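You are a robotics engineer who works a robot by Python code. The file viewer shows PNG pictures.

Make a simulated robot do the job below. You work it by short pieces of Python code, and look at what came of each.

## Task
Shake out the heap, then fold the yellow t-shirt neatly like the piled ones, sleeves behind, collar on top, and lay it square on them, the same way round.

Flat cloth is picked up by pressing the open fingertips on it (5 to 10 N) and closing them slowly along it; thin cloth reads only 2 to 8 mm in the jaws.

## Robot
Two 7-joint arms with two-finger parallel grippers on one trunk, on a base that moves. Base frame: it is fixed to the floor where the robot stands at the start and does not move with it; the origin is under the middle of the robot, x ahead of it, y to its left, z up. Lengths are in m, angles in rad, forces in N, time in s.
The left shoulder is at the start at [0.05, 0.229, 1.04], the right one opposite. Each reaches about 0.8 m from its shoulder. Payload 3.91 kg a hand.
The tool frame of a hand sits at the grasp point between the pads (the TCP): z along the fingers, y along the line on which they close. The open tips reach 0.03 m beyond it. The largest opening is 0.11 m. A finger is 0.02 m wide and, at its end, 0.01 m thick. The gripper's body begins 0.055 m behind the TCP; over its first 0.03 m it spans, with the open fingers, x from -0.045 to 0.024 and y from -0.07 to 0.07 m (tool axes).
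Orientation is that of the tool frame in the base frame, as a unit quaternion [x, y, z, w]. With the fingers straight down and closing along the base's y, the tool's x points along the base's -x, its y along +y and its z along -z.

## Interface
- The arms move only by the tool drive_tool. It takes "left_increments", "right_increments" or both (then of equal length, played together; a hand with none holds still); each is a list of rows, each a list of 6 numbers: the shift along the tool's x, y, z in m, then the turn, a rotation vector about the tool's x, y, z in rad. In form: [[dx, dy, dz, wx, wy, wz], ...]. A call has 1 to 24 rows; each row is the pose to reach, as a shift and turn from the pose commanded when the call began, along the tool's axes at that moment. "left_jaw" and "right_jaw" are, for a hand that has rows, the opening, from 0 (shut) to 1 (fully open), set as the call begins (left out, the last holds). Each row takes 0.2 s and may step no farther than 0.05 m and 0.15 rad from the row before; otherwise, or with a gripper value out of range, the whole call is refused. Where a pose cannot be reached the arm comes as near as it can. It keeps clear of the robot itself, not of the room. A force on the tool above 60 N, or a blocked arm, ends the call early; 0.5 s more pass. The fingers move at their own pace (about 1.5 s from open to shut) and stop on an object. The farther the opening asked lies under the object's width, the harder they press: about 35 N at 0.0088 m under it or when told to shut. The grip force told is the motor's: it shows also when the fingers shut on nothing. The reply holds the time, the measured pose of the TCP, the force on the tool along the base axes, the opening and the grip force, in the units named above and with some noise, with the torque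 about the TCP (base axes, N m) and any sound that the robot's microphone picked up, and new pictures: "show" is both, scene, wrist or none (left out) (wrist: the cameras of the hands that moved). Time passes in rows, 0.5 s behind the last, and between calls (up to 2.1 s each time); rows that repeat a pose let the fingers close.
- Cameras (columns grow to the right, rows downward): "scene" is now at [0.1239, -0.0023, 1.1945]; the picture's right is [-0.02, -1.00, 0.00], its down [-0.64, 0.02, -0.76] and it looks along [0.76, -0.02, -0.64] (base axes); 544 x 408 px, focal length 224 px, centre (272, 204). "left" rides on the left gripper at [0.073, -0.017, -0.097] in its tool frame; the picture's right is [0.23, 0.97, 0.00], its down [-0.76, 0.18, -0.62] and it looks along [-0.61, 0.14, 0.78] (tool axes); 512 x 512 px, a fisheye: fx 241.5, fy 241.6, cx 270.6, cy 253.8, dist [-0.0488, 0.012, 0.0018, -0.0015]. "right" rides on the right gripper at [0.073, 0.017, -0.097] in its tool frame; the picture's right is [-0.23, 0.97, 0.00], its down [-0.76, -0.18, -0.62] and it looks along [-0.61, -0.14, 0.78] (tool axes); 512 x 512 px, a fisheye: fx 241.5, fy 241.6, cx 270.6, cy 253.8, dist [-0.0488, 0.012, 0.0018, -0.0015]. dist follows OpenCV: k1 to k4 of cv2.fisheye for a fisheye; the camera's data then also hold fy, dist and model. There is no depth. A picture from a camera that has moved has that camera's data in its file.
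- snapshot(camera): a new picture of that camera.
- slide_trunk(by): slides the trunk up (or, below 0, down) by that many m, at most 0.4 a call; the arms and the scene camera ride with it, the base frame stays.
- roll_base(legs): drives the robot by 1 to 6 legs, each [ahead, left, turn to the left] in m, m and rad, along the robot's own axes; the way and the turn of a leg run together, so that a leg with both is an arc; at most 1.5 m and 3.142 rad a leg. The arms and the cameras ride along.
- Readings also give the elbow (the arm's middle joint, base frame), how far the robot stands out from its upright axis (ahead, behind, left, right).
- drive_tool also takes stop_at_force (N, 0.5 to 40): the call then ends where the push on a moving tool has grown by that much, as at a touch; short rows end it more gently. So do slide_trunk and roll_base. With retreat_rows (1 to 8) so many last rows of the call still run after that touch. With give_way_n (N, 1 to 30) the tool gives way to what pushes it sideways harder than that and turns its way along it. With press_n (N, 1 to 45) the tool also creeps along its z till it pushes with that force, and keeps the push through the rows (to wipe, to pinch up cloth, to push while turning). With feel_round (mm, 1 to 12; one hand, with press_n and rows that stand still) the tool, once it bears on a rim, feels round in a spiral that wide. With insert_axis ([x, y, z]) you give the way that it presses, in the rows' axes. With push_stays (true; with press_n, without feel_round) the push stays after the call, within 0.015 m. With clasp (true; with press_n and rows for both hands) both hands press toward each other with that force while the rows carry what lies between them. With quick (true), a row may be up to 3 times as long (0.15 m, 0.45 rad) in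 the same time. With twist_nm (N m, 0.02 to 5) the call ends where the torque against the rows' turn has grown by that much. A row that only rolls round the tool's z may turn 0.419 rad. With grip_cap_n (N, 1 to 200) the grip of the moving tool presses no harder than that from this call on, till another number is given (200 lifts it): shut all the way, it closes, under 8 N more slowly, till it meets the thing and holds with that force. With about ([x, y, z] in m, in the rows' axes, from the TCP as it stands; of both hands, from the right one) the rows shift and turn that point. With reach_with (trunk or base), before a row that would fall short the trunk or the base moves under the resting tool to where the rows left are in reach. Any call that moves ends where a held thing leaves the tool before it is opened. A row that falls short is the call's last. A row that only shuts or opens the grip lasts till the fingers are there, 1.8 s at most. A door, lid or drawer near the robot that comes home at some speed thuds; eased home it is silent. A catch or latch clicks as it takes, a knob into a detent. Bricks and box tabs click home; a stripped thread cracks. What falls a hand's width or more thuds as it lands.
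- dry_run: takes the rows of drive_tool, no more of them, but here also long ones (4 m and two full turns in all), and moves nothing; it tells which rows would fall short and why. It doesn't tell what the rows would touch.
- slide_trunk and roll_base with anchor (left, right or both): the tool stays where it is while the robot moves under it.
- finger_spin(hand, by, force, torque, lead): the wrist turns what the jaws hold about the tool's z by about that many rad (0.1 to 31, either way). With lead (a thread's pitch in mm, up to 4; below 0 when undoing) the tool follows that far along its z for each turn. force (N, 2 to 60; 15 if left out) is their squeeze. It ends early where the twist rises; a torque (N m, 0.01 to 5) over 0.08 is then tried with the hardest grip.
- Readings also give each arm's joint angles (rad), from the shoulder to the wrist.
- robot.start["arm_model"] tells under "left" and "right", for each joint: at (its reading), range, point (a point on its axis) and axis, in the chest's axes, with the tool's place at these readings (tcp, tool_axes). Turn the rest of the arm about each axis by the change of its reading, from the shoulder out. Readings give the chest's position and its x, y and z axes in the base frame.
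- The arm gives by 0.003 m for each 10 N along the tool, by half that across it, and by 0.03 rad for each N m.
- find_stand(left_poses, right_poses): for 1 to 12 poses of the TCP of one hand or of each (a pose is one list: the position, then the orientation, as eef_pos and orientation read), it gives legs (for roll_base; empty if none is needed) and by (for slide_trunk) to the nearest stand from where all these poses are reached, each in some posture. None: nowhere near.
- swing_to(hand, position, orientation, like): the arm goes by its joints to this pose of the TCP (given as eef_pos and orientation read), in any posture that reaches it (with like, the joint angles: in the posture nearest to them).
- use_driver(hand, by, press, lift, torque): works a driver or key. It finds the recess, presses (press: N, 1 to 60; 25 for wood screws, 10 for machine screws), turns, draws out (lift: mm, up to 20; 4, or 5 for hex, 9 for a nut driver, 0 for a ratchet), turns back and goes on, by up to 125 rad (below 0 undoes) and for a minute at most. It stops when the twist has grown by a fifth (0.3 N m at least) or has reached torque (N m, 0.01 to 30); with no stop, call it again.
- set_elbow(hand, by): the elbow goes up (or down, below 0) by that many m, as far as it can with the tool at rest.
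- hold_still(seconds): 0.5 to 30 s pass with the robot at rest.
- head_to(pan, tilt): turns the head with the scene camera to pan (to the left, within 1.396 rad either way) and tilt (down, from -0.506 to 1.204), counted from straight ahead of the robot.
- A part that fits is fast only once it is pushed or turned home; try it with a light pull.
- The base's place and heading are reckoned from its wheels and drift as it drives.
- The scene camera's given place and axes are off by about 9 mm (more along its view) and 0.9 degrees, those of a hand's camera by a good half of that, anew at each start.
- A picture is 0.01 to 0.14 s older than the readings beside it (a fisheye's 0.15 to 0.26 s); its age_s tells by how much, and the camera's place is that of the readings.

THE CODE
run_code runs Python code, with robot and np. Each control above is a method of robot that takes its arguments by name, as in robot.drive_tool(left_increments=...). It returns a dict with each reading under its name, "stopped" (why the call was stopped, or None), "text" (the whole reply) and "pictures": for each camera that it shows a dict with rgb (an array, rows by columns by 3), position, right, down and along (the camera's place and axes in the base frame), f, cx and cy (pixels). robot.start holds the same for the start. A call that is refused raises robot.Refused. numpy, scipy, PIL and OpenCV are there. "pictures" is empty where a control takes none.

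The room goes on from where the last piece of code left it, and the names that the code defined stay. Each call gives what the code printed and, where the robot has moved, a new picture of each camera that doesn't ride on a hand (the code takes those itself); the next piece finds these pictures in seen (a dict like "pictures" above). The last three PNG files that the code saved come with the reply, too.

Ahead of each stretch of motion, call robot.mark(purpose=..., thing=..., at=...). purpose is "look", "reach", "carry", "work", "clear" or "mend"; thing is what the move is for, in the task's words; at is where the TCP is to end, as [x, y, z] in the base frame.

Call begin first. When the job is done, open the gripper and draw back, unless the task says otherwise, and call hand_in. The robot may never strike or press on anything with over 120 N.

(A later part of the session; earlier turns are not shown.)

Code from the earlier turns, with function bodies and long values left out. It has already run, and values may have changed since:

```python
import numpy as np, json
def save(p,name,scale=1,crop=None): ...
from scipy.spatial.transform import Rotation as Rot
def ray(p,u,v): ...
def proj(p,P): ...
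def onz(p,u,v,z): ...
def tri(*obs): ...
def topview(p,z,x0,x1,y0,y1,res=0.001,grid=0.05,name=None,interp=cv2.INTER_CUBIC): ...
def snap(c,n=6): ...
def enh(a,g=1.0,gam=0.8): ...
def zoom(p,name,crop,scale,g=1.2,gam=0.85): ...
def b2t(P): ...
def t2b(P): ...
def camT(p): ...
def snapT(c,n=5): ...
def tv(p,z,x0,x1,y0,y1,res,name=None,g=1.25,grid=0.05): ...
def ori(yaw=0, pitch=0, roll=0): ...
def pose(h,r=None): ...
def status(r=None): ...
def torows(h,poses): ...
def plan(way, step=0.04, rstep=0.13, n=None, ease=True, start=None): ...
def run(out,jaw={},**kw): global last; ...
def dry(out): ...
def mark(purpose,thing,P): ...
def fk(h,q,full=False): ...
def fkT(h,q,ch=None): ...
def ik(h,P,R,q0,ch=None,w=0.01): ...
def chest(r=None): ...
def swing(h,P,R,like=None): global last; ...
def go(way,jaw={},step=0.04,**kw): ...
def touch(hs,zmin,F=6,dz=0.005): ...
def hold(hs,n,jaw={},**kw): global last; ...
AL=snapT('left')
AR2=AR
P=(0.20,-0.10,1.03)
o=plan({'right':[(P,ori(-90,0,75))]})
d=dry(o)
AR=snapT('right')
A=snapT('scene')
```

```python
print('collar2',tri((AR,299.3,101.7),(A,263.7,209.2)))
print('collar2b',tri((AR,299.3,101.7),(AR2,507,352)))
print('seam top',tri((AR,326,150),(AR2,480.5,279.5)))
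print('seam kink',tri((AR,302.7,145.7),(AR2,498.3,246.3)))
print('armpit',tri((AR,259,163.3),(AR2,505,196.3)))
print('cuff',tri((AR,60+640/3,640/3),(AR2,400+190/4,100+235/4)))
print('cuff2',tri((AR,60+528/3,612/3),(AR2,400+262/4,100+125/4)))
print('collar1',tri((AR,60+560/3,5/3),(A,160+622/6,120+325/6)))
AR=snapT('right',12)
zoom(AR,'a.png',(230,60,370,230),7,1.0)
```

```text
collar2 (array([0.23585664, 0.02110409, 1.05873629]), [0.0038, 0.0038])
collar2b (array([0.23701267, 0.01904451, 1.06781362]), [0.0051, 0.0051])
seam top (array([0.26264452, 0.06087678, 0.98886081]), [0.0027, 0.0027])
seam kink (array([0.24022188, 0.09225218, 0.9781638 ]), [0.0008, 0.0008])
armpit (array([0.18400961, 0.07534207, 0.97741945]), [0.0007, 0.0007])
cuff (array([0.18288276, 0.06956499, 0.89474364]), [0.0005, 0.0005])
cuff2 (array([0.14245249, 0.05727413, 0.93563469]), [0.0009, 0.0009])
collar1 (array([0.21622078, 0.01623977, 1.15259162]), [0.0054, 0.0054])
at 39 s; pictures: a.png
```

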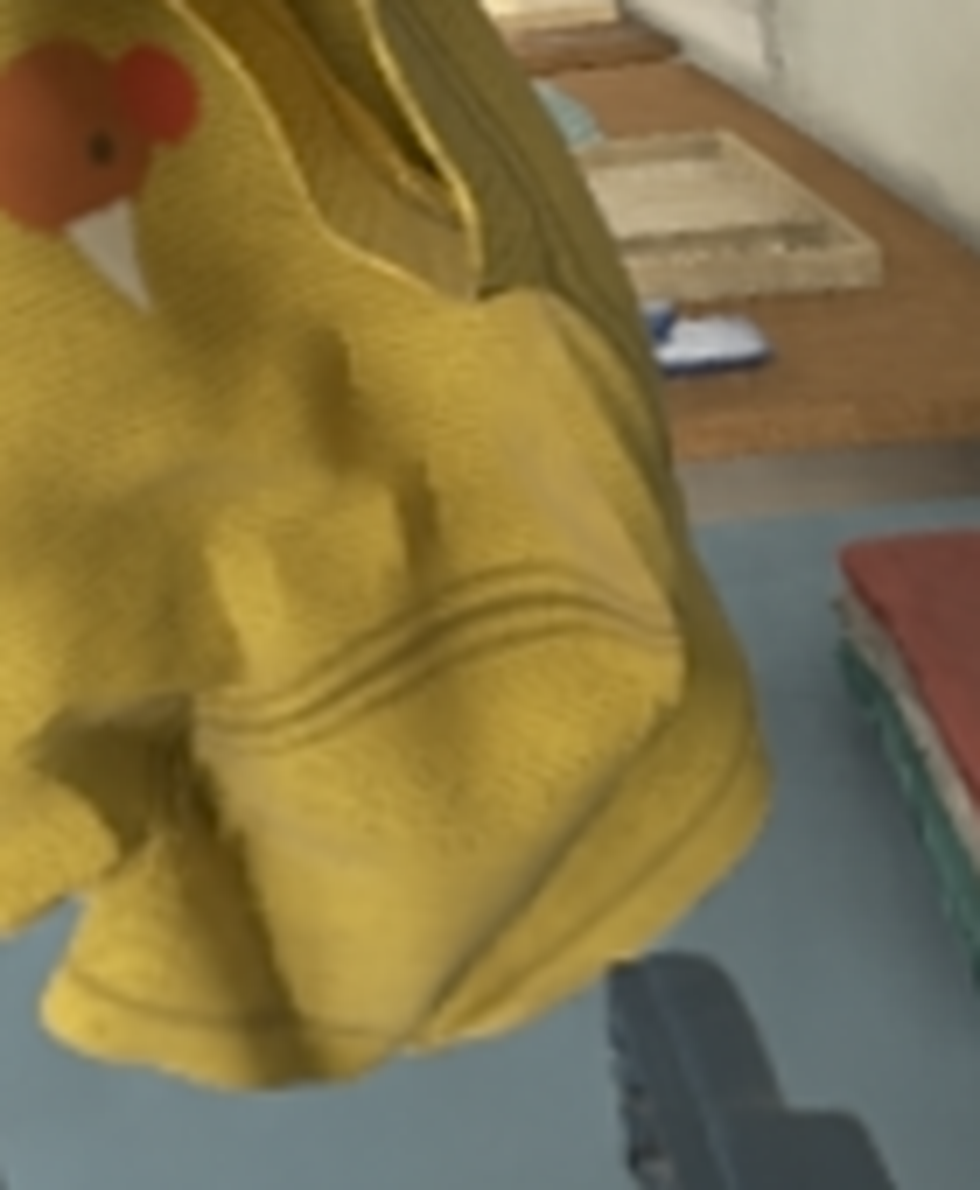

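```python
o=plan({'left':[((0.19,0.10,1.32),ori(35))],'right':[((0.20,-0.075,1.005),ori(-90,0,75))]},rstep=0.1); d=dry(o)
if 'every row' in d['text']:
    mark('reach','the other shoulder of the yellow t-shirt',(0.2,0.02,0.99))
    run(o); status()
AR=snapT('right',8); A=snapT('scene')
zoom(AR,'a.png',(100,0,420,300),3.6,1.0)
zoom(A,'b.png',(160,120,330,310),6,1.3)
```

```text
dry(10 rows): every row is in reach
t 42.2 stopped None chest z 1.1785
  left [0.1905 0.1003 1.3206] z [-0. -0. -1.] y [-0.57  0.82 -0.  ] F [ 0.3 -0.1 -0.7] w 0.002 g 35.3 elb [0.   0.31 1.4 ] q [2.442, 0.375, -1.843, 1.239, -0.824, 1.897, -1.644]
  right [ 0.1996 -0.0751  1.0051] z [-0.    0.97 -0.26] y [1.   0.01 0.01] F [ 0.2 -0.3  0.3] w 0.0546 g 0.0 elb [-0.02 -0.47  1.06] q [0.958, 0.852, -1.159, 1.768, -0.775, 0.792, -1.299]
  > left joints allow a turn about the tool's z of: [1.396, -4.887]
  > right joints allow a turn about the tool's z of: [5.411, -1.92]
at 42 s; pictures: scene, a.png, b.png
```

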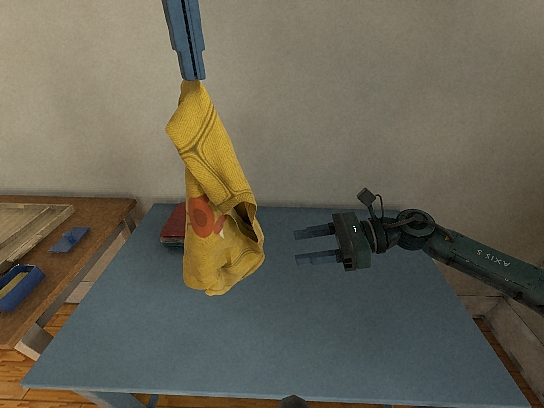

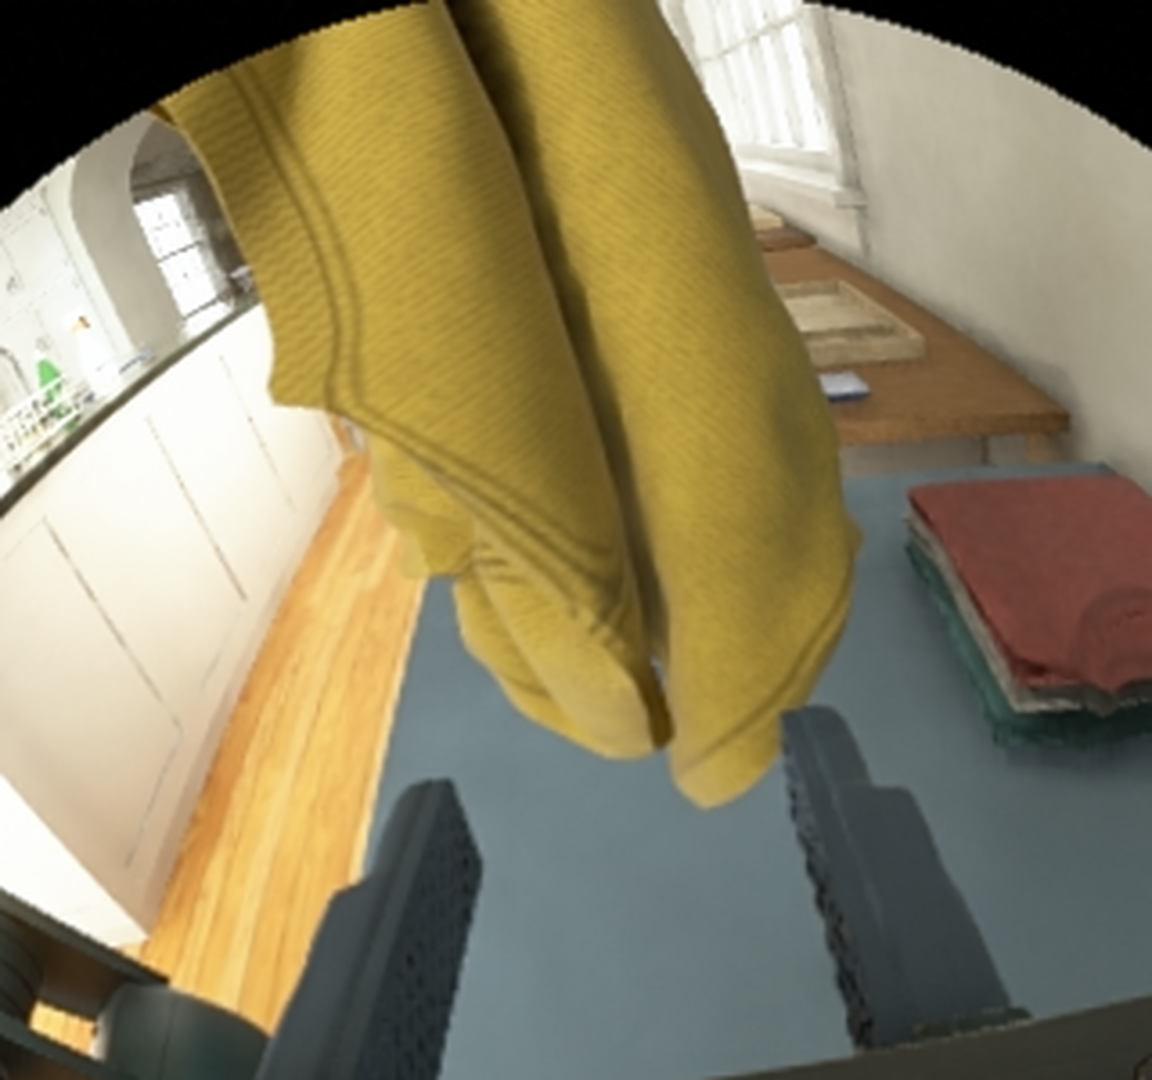

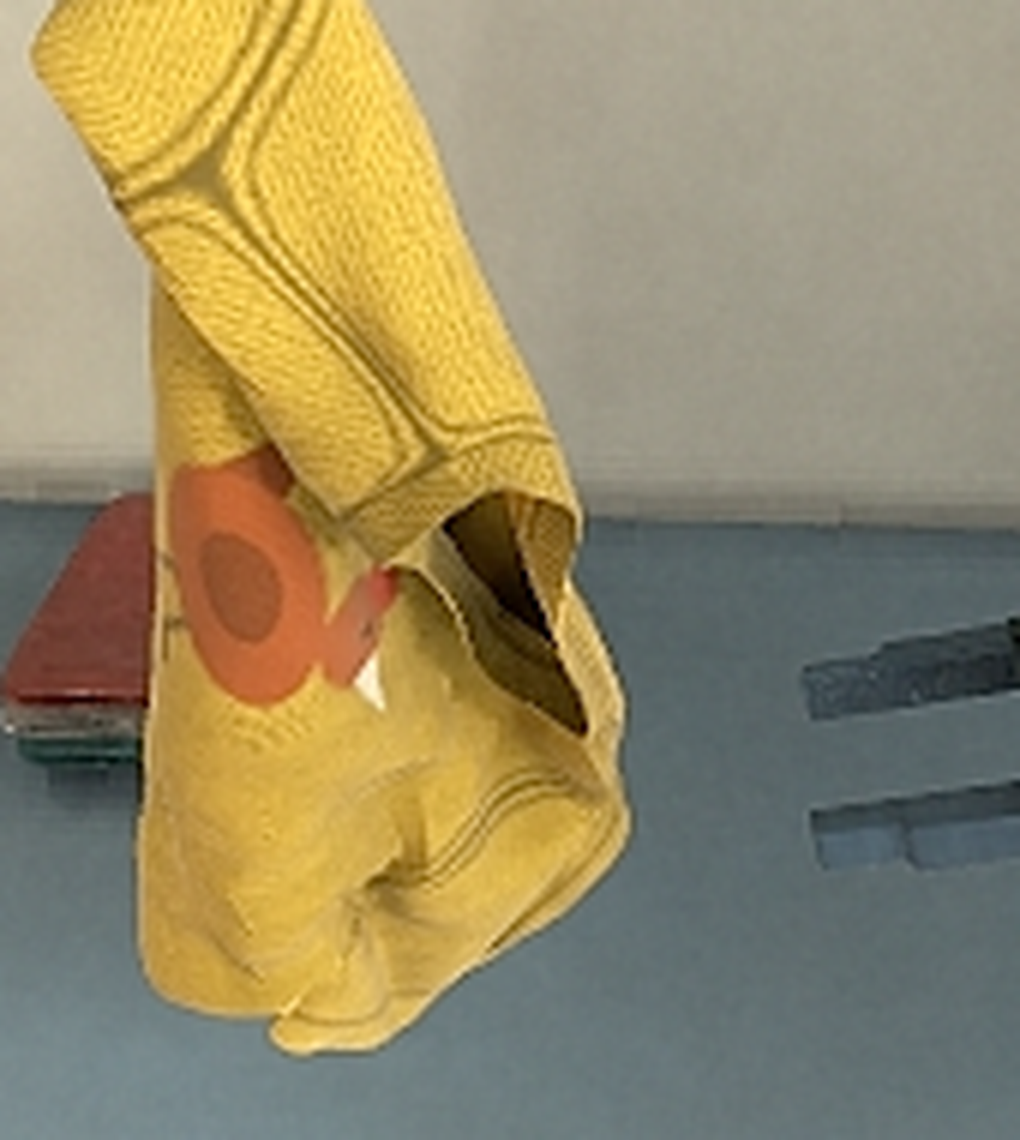

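```python
print('junction',tri((AR,269.4,169.4),(A,264.2,255)))
print('collar',tri((AR,100+272/3.6,403/3.6),(A,160+585/6,120+735/6)))
AR=snapT('right',8); A=snapT('scene')
zoom(AR,'a.png',(100,0,420,300),3.6,1.0)
zoom(A,'b.png',(160,120,330,310),6,1.3)
P,R=pose('right')
print(proj(A,P+R@np.array([0,0.0273+0.005,0.03])),proj(A,P+R@np.array([0,-0.0273-0.005,0.03])))
print(proj(AR,P+R@np.array([0.01,0.0273,0.03])),proj(AR,P+R@np.array([0.01,-0.0273,0.03])))
```

```text
junction (array([0.19220247, 0.02275839, 0.97948386]), [0.0107, 0.0107])
collar (array([0.14195504, 0.0256557 , 1.06023251]), [0.0029, 0.0029])
[294.94726245 231.35953333] [296.587886   255.00983607]
[313.32180706 197.06750357] [223.869446   215.49998492]
at 43 s; pictures: a.png, b.png
```

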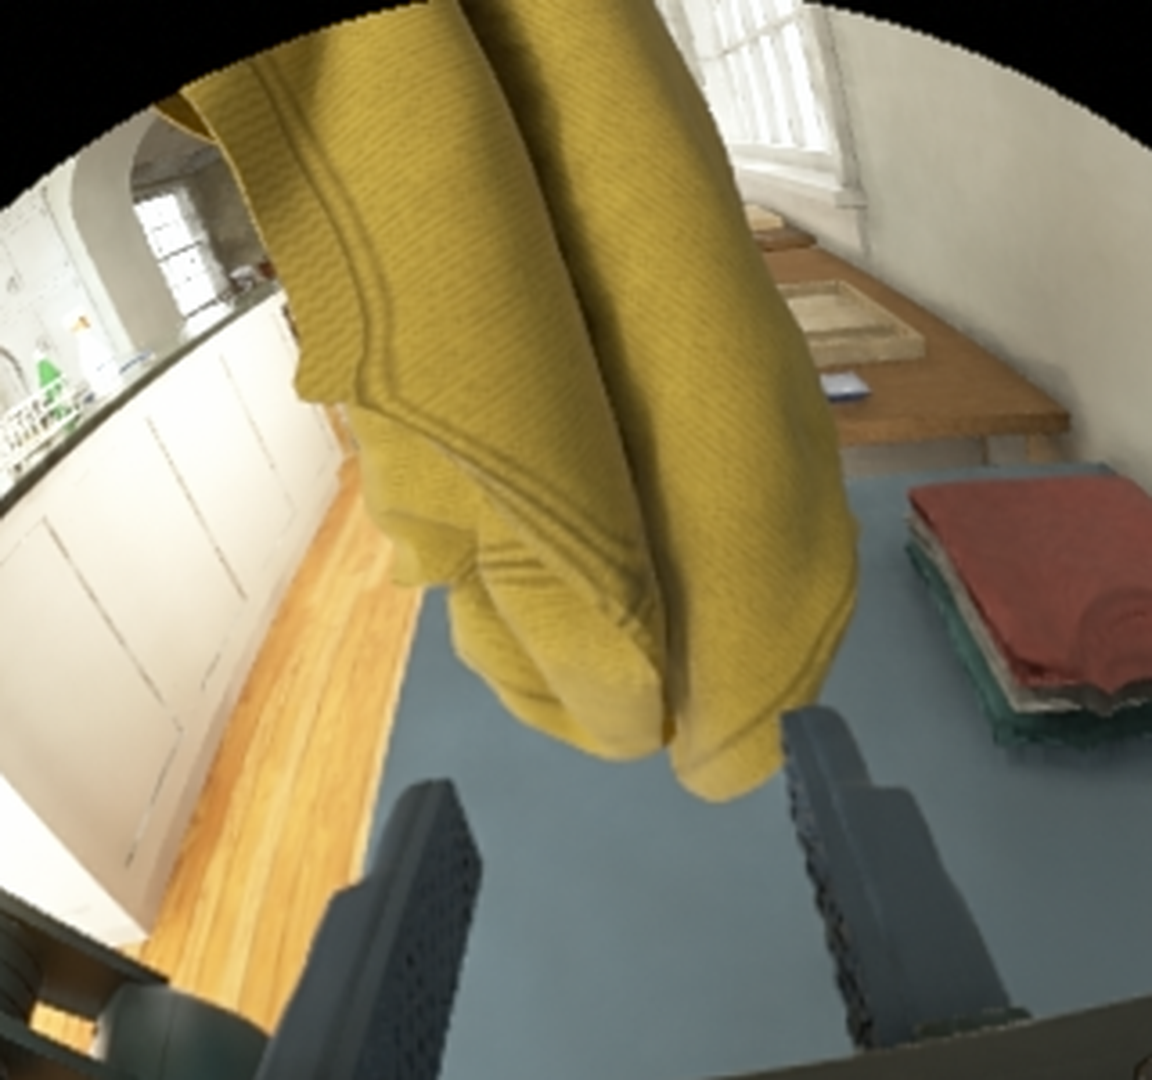

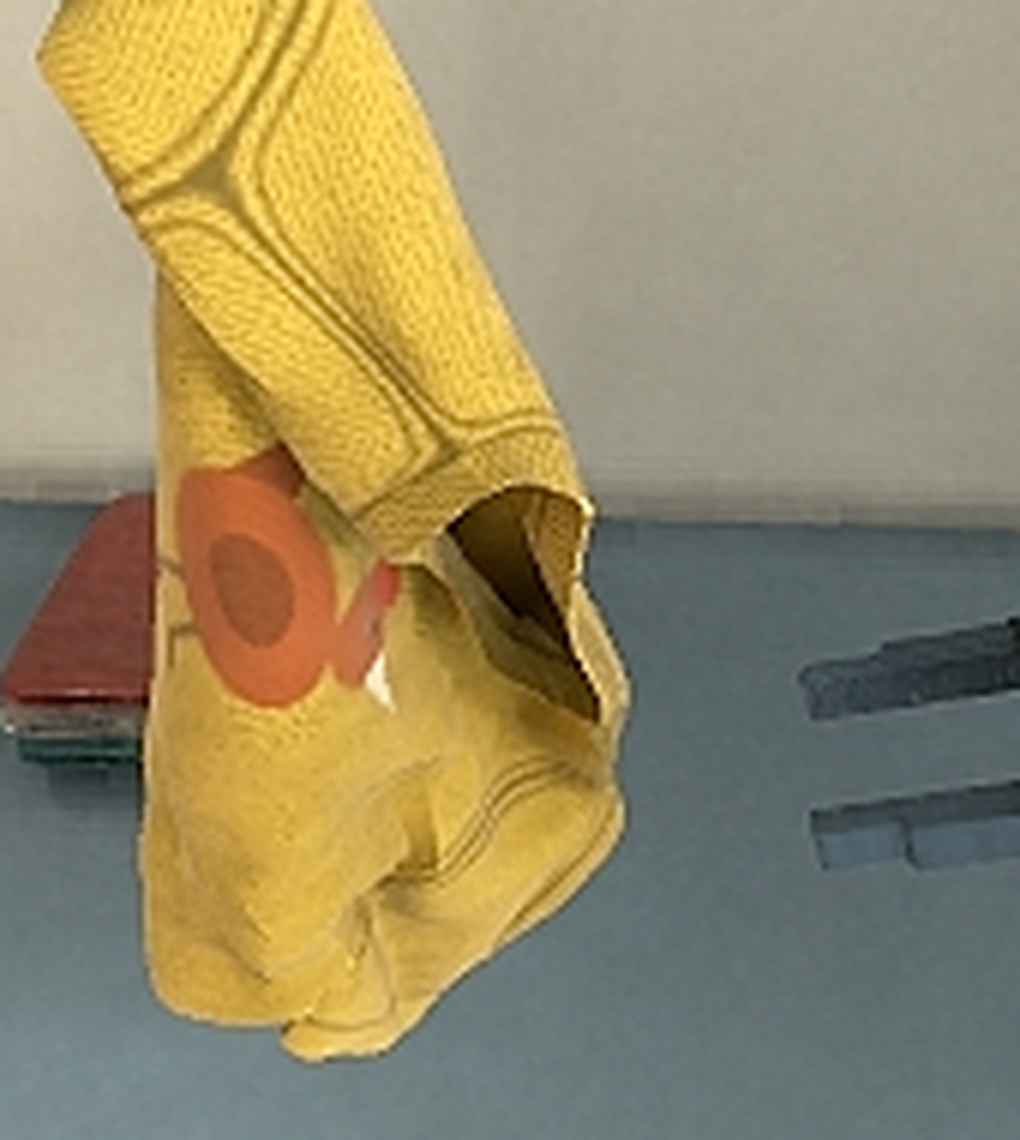

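```python
J,e=tri((AR,275.6-2.5,166.7-1),(A,263.7,248)); print(J,e)
Rg=ori(-90,0,80); zt=Rg[:,2]
Rg=Rot.from_rotvec(zt*np.radians(-22)).as_matrix()@Rg; print(Rg.round(2))
G=J+np.array([-0.003,0,0.004])-0.008*zt
o=plan({'right':[(G-0.045*zt,Rg),(G,Rg)]},step=0.025); d=dry(o)
if 'every row' in d['text'] and Rg[0,0]<0:
    mark('reach','the other shoulder of the yellow t-shirt',G)
    run(o,jaw={'right':0.45}); status()
AR=snapT('right',8); A=snapT('scene')
zoom(AR,'a.png',(100,0,420,300),3.6,1.0)
zoom(A,'b.png',(160,120,330,310),6,1.3)
```

```text
[0.19938534 0.02220418 0.98666145] [0.0063, 0.0063]
[[-0.37  0.93  0.  ]
 [ 0.16  0.07  0.98]
 [ 0.91  0.37 -0.17]]
dry(6 rows): every row is in reach
t 44.5 stopped None chest z 1.1785
  left [0.1907 0.1001 1.3204] z [-0. -0. -1.] y [-0.57  0.82 -0.  ] F [ 0.4  0.1 -0.9] w 0.002 g 35.1 elb [0.   0.31 1.4 ] q [2.44, 0.375, -1.843, 1.239, -0.824, 1.897, -1.644]
  right [0.1972 0.0145 0.992 ] z [ 0.    0.98 -0.18] y [0.93 0.07 0.37] F [ 0.5 -0.4  0. ] w 0.0496 g 0.1 elb [ 0.01 -0.41  1.02] q [0.881, 0.609, -1.143, 1.717, -0.93, 0.658, -1.604]
  > right joints allow a turn about the tool's z of: [6.109, -1.571]
at 45 s; pictures: scene, a.png, b.png
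```

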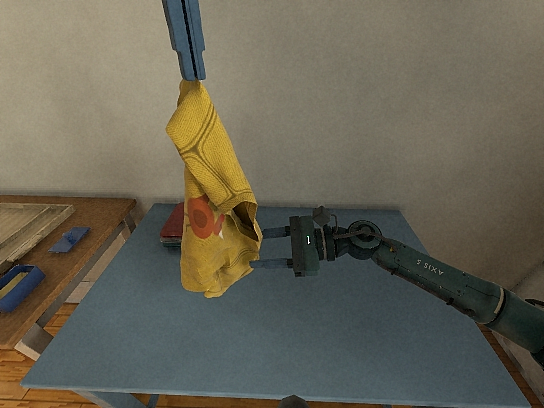

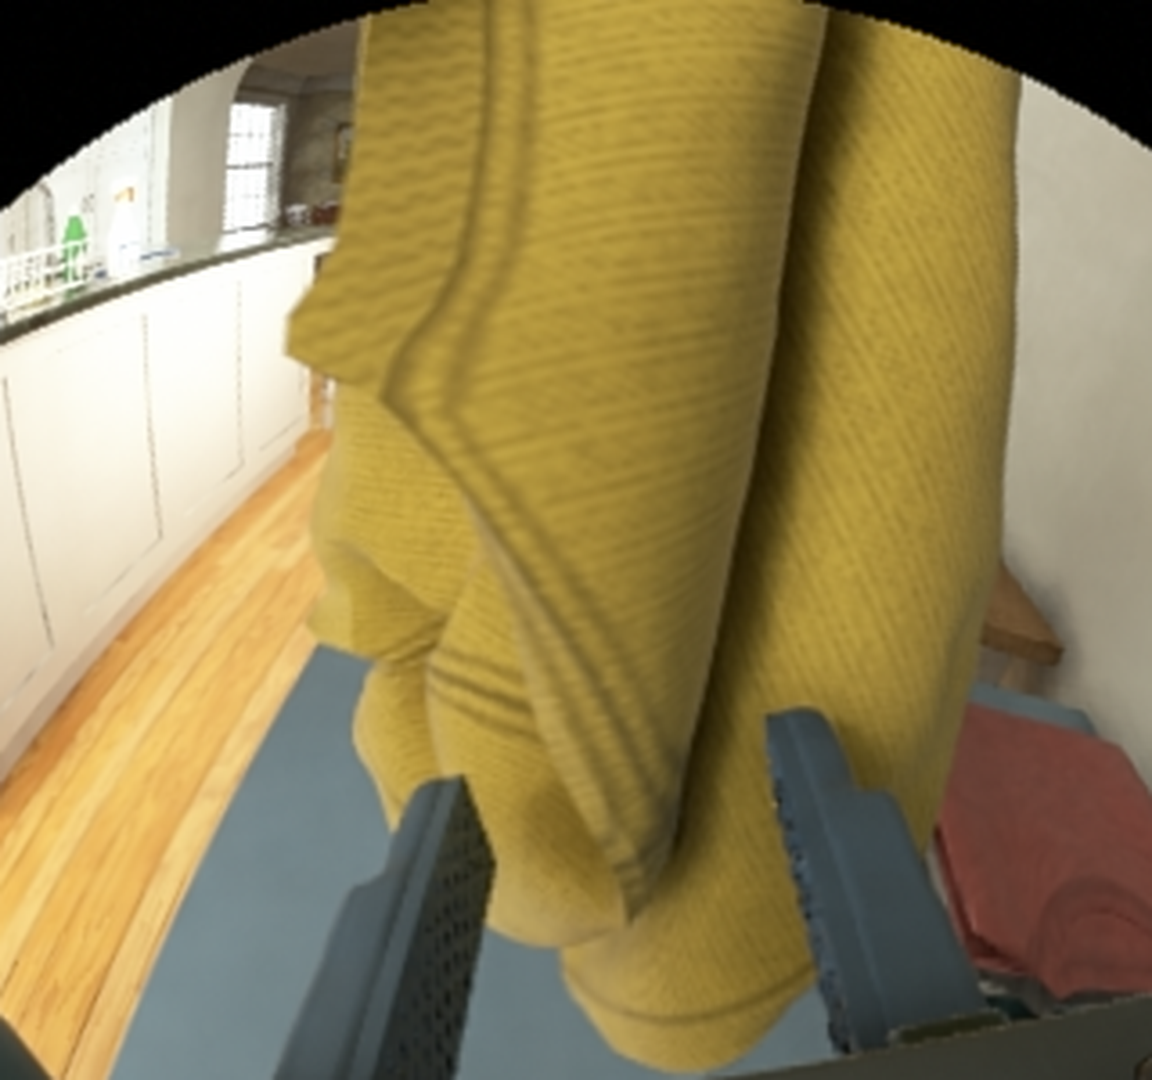

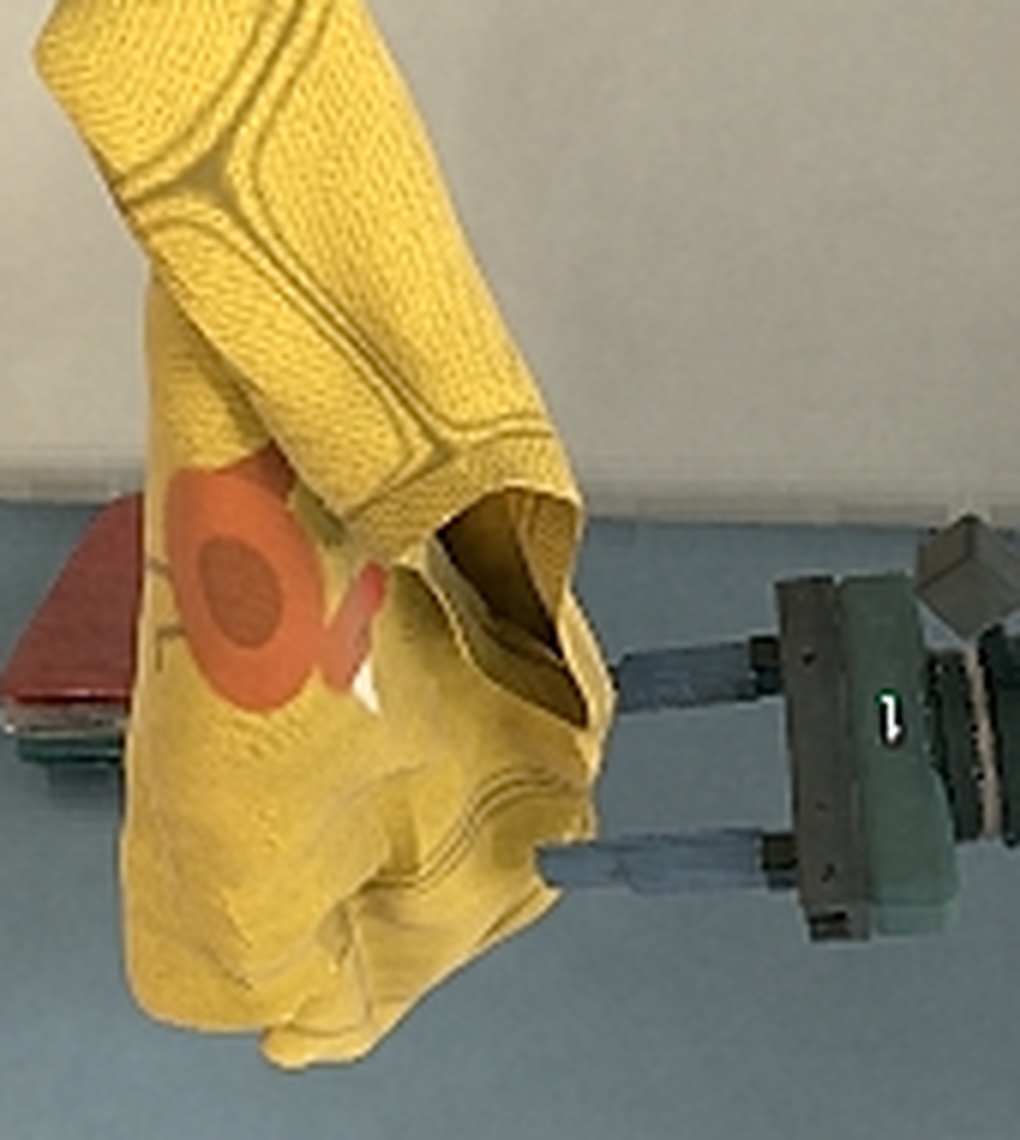

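```python
mark('work','the other shoulder of the yellow t-shirt',pose('right')[0])
hold(['right'],1,jaw={'right':0}); status()
AR=snapT('right',8); A=snapT('scene')
zoom(AR,'a.png',(100,0,420,300),3.2,1.0)
zoom(A,'b.png',(120,60,330,310),4.5,1.3)
```

```text
t 45.8 stopped None chest z 1.1785
  left [0.1907 0.1002 1.3204] z [-0. -0. -1.] y [-0.57  0.82 -0.  ] F [ 0.2 -0.2 -0.9] w 0.002 g 35.2 elb [0.   0.31 1.4 ] q [2.44, 0.375, -1.843, 1.239, -0.824, 1.897, -1.644]
  right [0.1974 0.0148 0.9918] z [ 0.    0.98 -0.18] y [0.93 0.07 0.37] F [ 0.1 -0.3 -0.1] w 0.0025 g 34.9 elb [ 0.01 -0.41  1.02] q [0.883, 0.609, -1.145, 1.716, -0.93, 0.658, -1.604]
  > right joints allow a turn about the tool's z of: [6.109, -1.571]
at 46 s; pictures: scene, a.png, b.png
```

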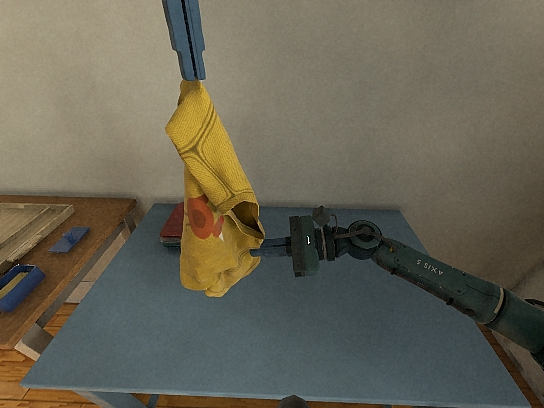

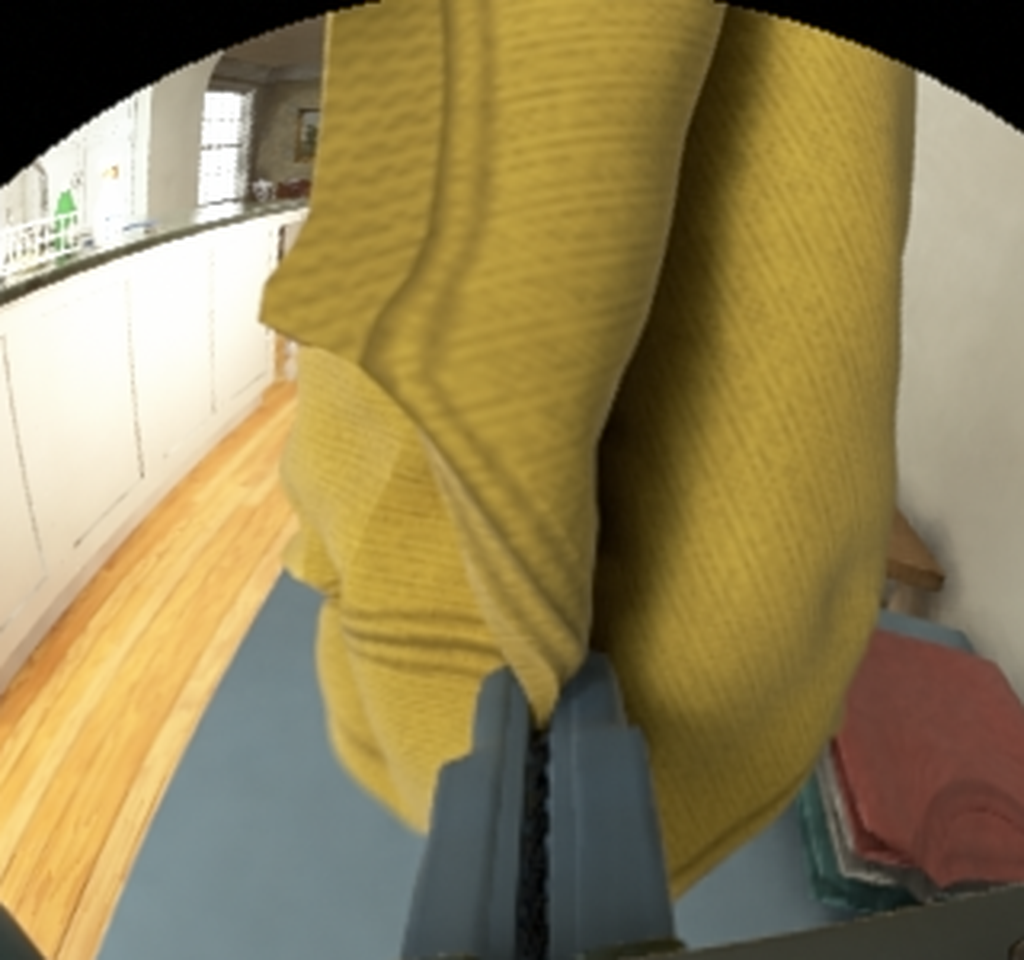

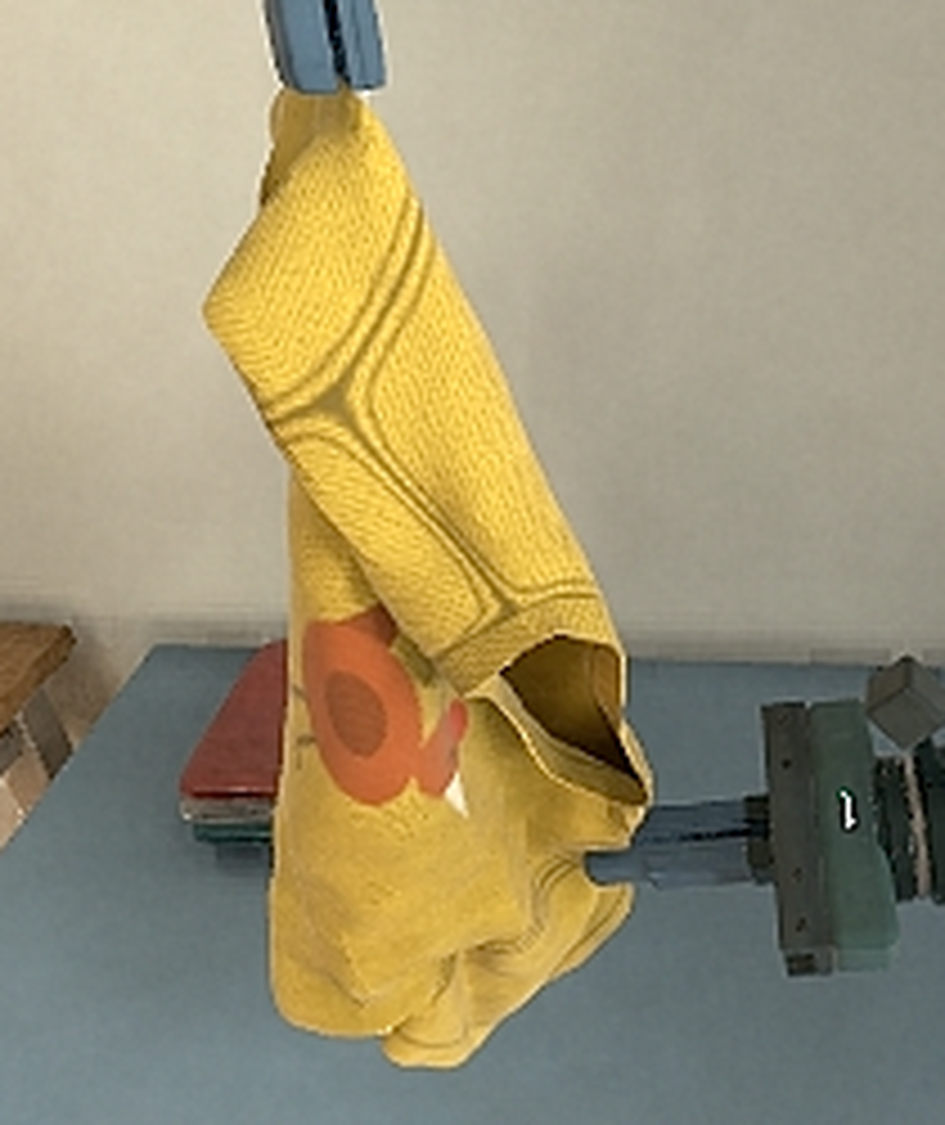

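```python
def tcp_for(tip,R,d=0.025): return np.array(tip)-d*R[:,2]
R1=Rot.from_rotvec(ori(-90,0,50)[:,2]*np.radians(-12)).as_matrix()@ori(-90,0,50); R2=ori(-90,0,15)
L1=ori(62,0,-5); L2=ori(90,0,-15)
o=plan({'left':[(tcp_for((0.19,0.12,1.27),L1),L1),(tcp_for((0.20,0.135,1.23),L2),L2)],
        'right':[(tcp_for((0.20,-0.10,1.08),R1),R1),(tcp_for((0.20,-0.155,1.23),R2),R2)]},step=0.035)
for (a,Ra),(b,Rb) in zip(o['left'],o['right']): print(round(np.linalg.norm(a+0.028*Ra[:,2]-b-0.022*Rb[:,2]),3),end=' ')
d=dry(o)
if 'every row' in d['text']:
    mark('work','shake out the yellow t-shirt',o['right'][-1][0])
    run(o); status()
AR=snapT('right',4); A=snapT('scene'); AL=snapT('left',4)
zoom(A,'a.png',(110,40,450,350),3.4,1.3)
zoom(AL,'b.png',(0,0,512,400),2,1.0)
zoom(AR,'c.png',(0,0,512,400),2,1.0)
```

```text
0.307 0.301 0.297 0.295 0.291 0.287 0.283 0.282 0.284 0.287 0.29 dry(11 rows): every row is in reach
t 49.5 stopped None chest z 1.1769
  left [0.2    0.1419 1.2545] z [ 0.   -0.26 -0.97] y [-1.   -0.01 -0.  ] F [-0.1 -0.3 -0.4] w 0.002 g 35.3 elb [-0.02  0.39  1.37] q [2.463, 0.644, -2.028, 1.513, -0.716, 1.56, -0.775]
  right [ 0.1988 -0.1626  1.2536] z [ 0.    0.26 -0.97] y [ 1. -0.  0.] F [ 0.  -0.2 -0.2] w 0.0025 g 35.3 elb [ 0.03 -0.42  1.29] q [2.009, 0.646, -1.356, 1.492, -1.068, 1.836, -0.55]
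  > left joints allow a turn about the tool's z of: [2.443, -4.014]
  > right joints allow a turn about the tool's z of: [4.014, -2.443]
at 50 s; pictures: scene, a.png, b.png, c.png
```

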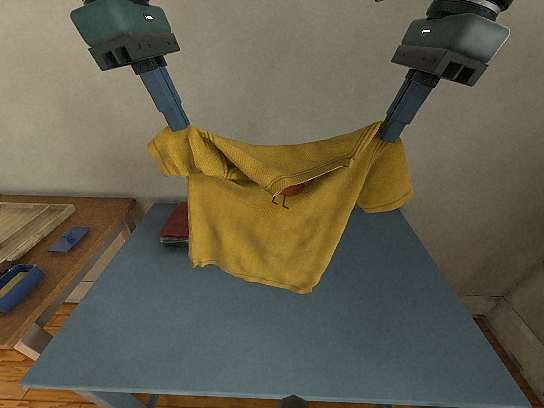

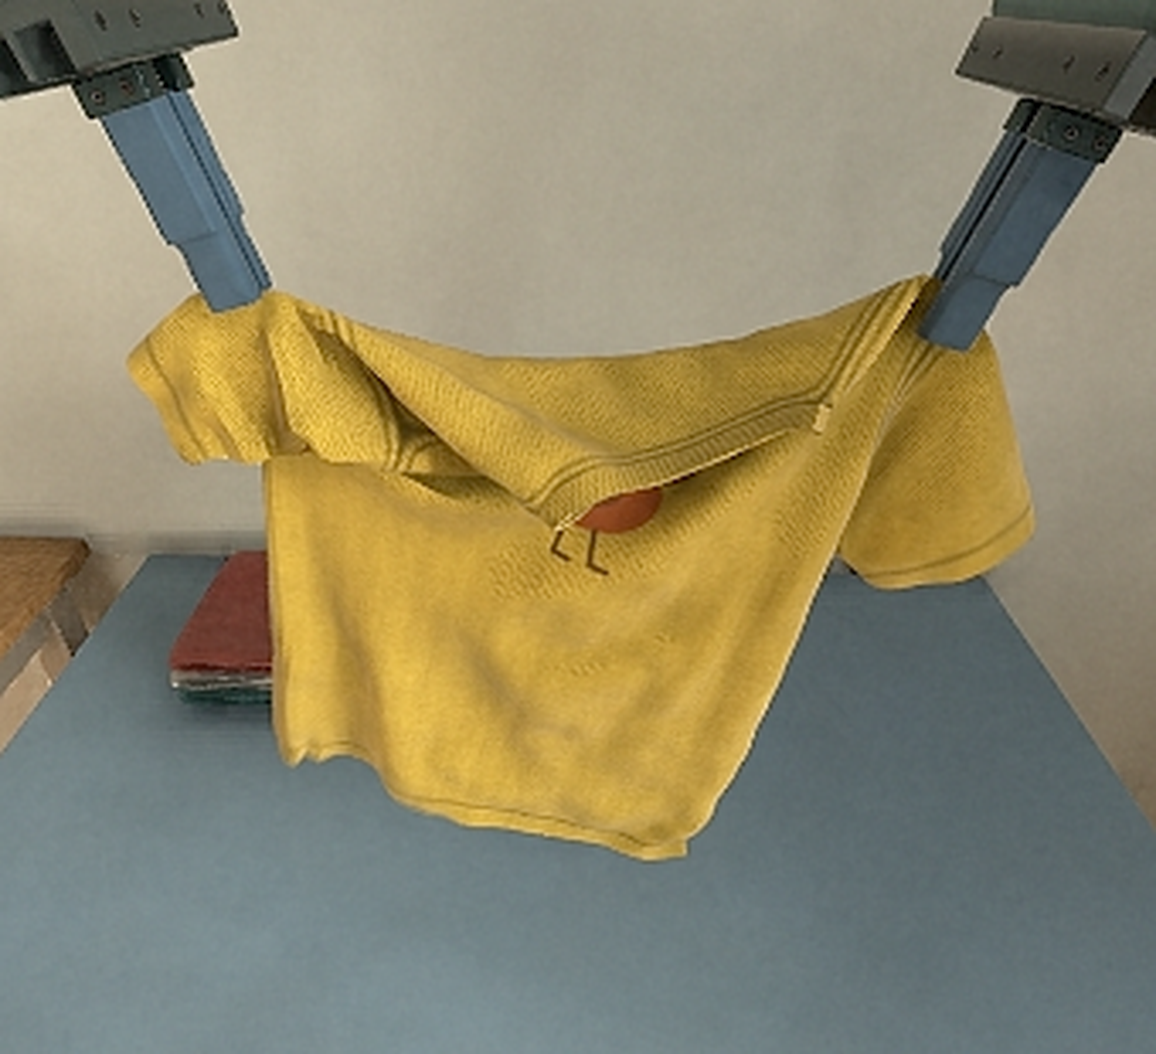

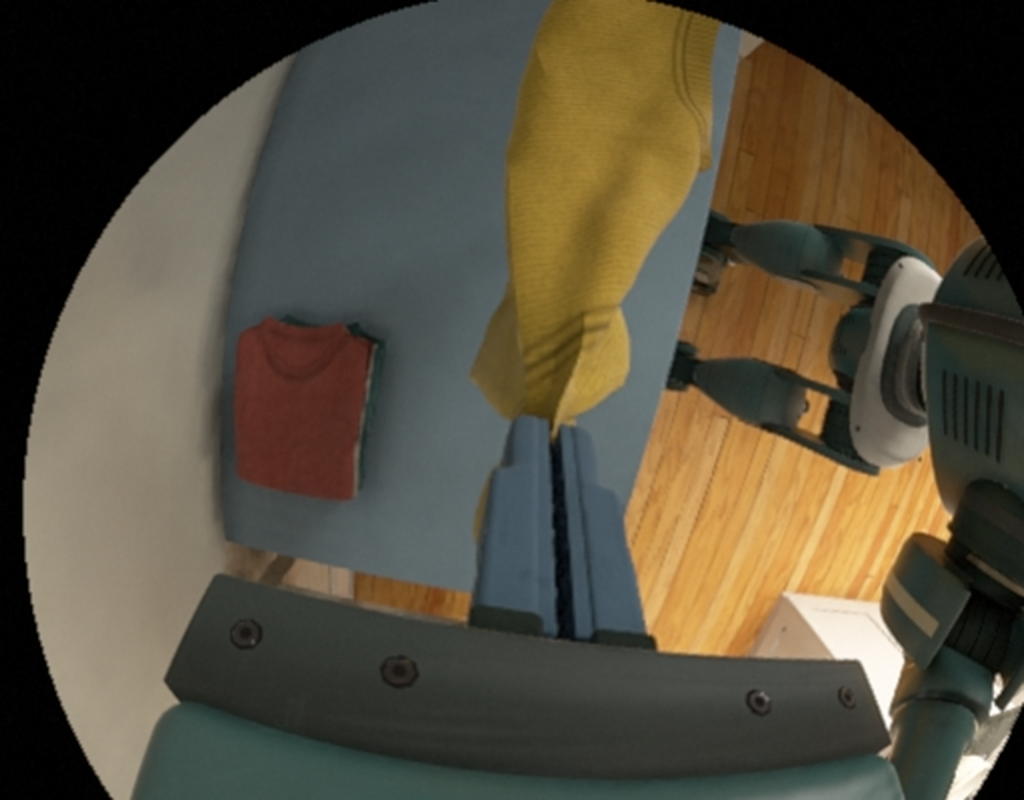

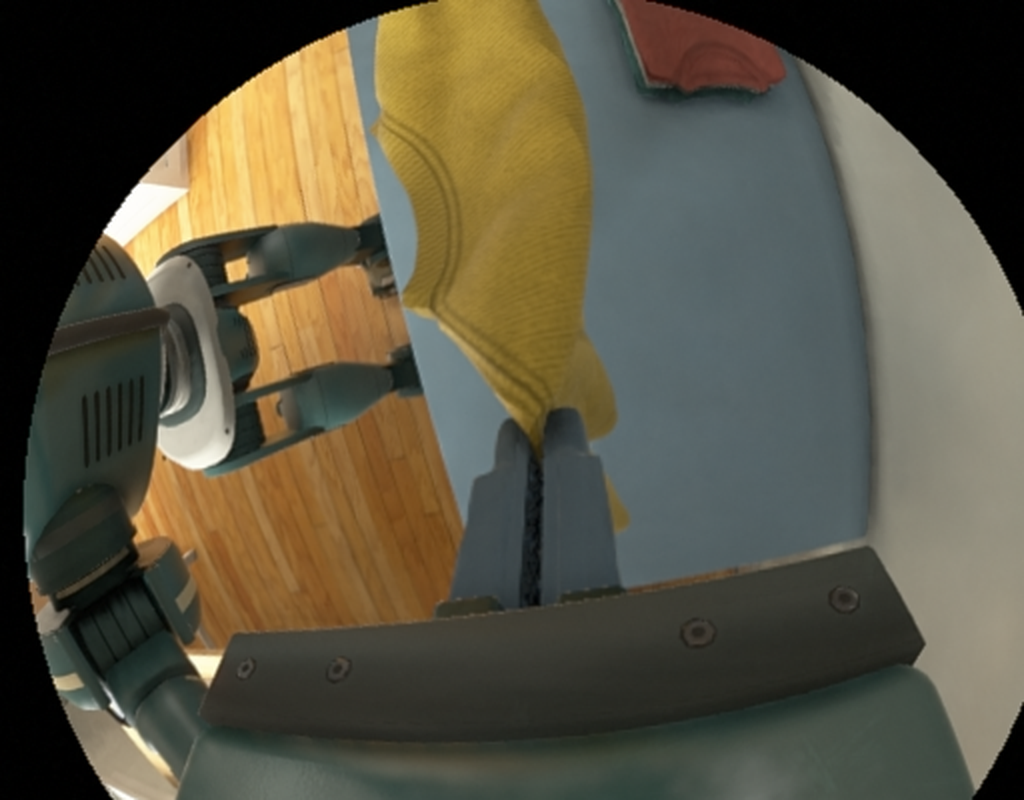

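```python
def onx(p,u,v,x):
    o,d=ray(p,u,v); return o+d*(x-o[0])/d[0]
for nm,uv in dict(hemL=(295,765),hemR=(685,855),pitR=(840,540),cuffRtop=(1033,535),cuffRbot=(880,588),gripR=(945,345),pitL=(265,462)).items():
    print(nm,onx(A,110+uv[0]/3.4+0.7,40+uv[1]/3.4-4.5,0.21).round(3))
R1=ori(-90,0,12); R2=ori(-90,0,10)
L1=ori(90,0,-40); L2=ori(90,0,-65)
o=plan({'left':[(tcp_for((0.20,0.11,1.15),L1),L1),(tcp_for((0.20,0.03,1.07),L2),L2)],
        'right':[(tcp_for((0.20,-0.12,1.27),R1),R1),(tcp_for((0.20,-0.10,1.29),R2),R2)]},step=0.035)
for (a,Ra),(b,Rb) in zip(o['left'],o['right']): print(round(np.linalg.norm(a+0.028*Ra[:,2]-b-0.022*Rb[:,2]),3),end=' ')
d=dry(o)
if 'every row' in d['text']:
    mark('mend','the shoulder of the yellow t-shirt',(0.2,0.11,1.07))
    run(o)
    hold(['left'],1,jaw={'left':0.3})
    go({'left':[((0.20,0.115,1.07),ori(90,0,-75))]},jaw={'left':0.45}); status()
AL=snapT('left',8); A=snapT('scene')
zoom(AL,'a.png',(100,0,420,300),3.6,1.0)
zoom(A,'b.png',(200,60,450,330),4,1.3)
```

```text
hemL [0.21  0.176 0.915]
hemR [ 0.21  -0.099  0.824]
pitR [ 0.21  -0.148  1.111]
cuffRtop [ 0.21  -0.244  1.117]
cuffRbot [ 0.21  -0.177  1.08 ]
gripR [ 0.21  -0.169  1.214]
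pitL [0.21  0.143 1.151]
0.284 0.272 0.264 0.261 0.258 0.256 0.256 0.258 dry(8 rows): every row is in reach
t 55.4 stopped None chest z 1.1781
  left [0.2009 0.1155 1.0703] z [ 0.   -0.97 -0.26] y [-1.  0. -0.] F [-0.3 -1.5  0. ] w 0.0498 g 0.2 elb [-0.03  0.48  1.17] q [1.569, 1.103, -1.758, 1.82, -0.236, 0.819, -1.583]
  right [ 0.2007 -0.1045  1.3146] z [ 0.    0.18 -0.98] y [ 1. -0.  0.] F [ 0.7  0.1 -0.6] w 0.0025 g 35.3 elb [ 0.03 -0.34  1.36] q [2.241, 0.387, -1.546, 1.215, -0.937, 1.876, -0.583]
  > left joints allow a turn about the tool's z of: [1.92, -5.061]
at 56 s; pictures: scene, a.png, b.png
```

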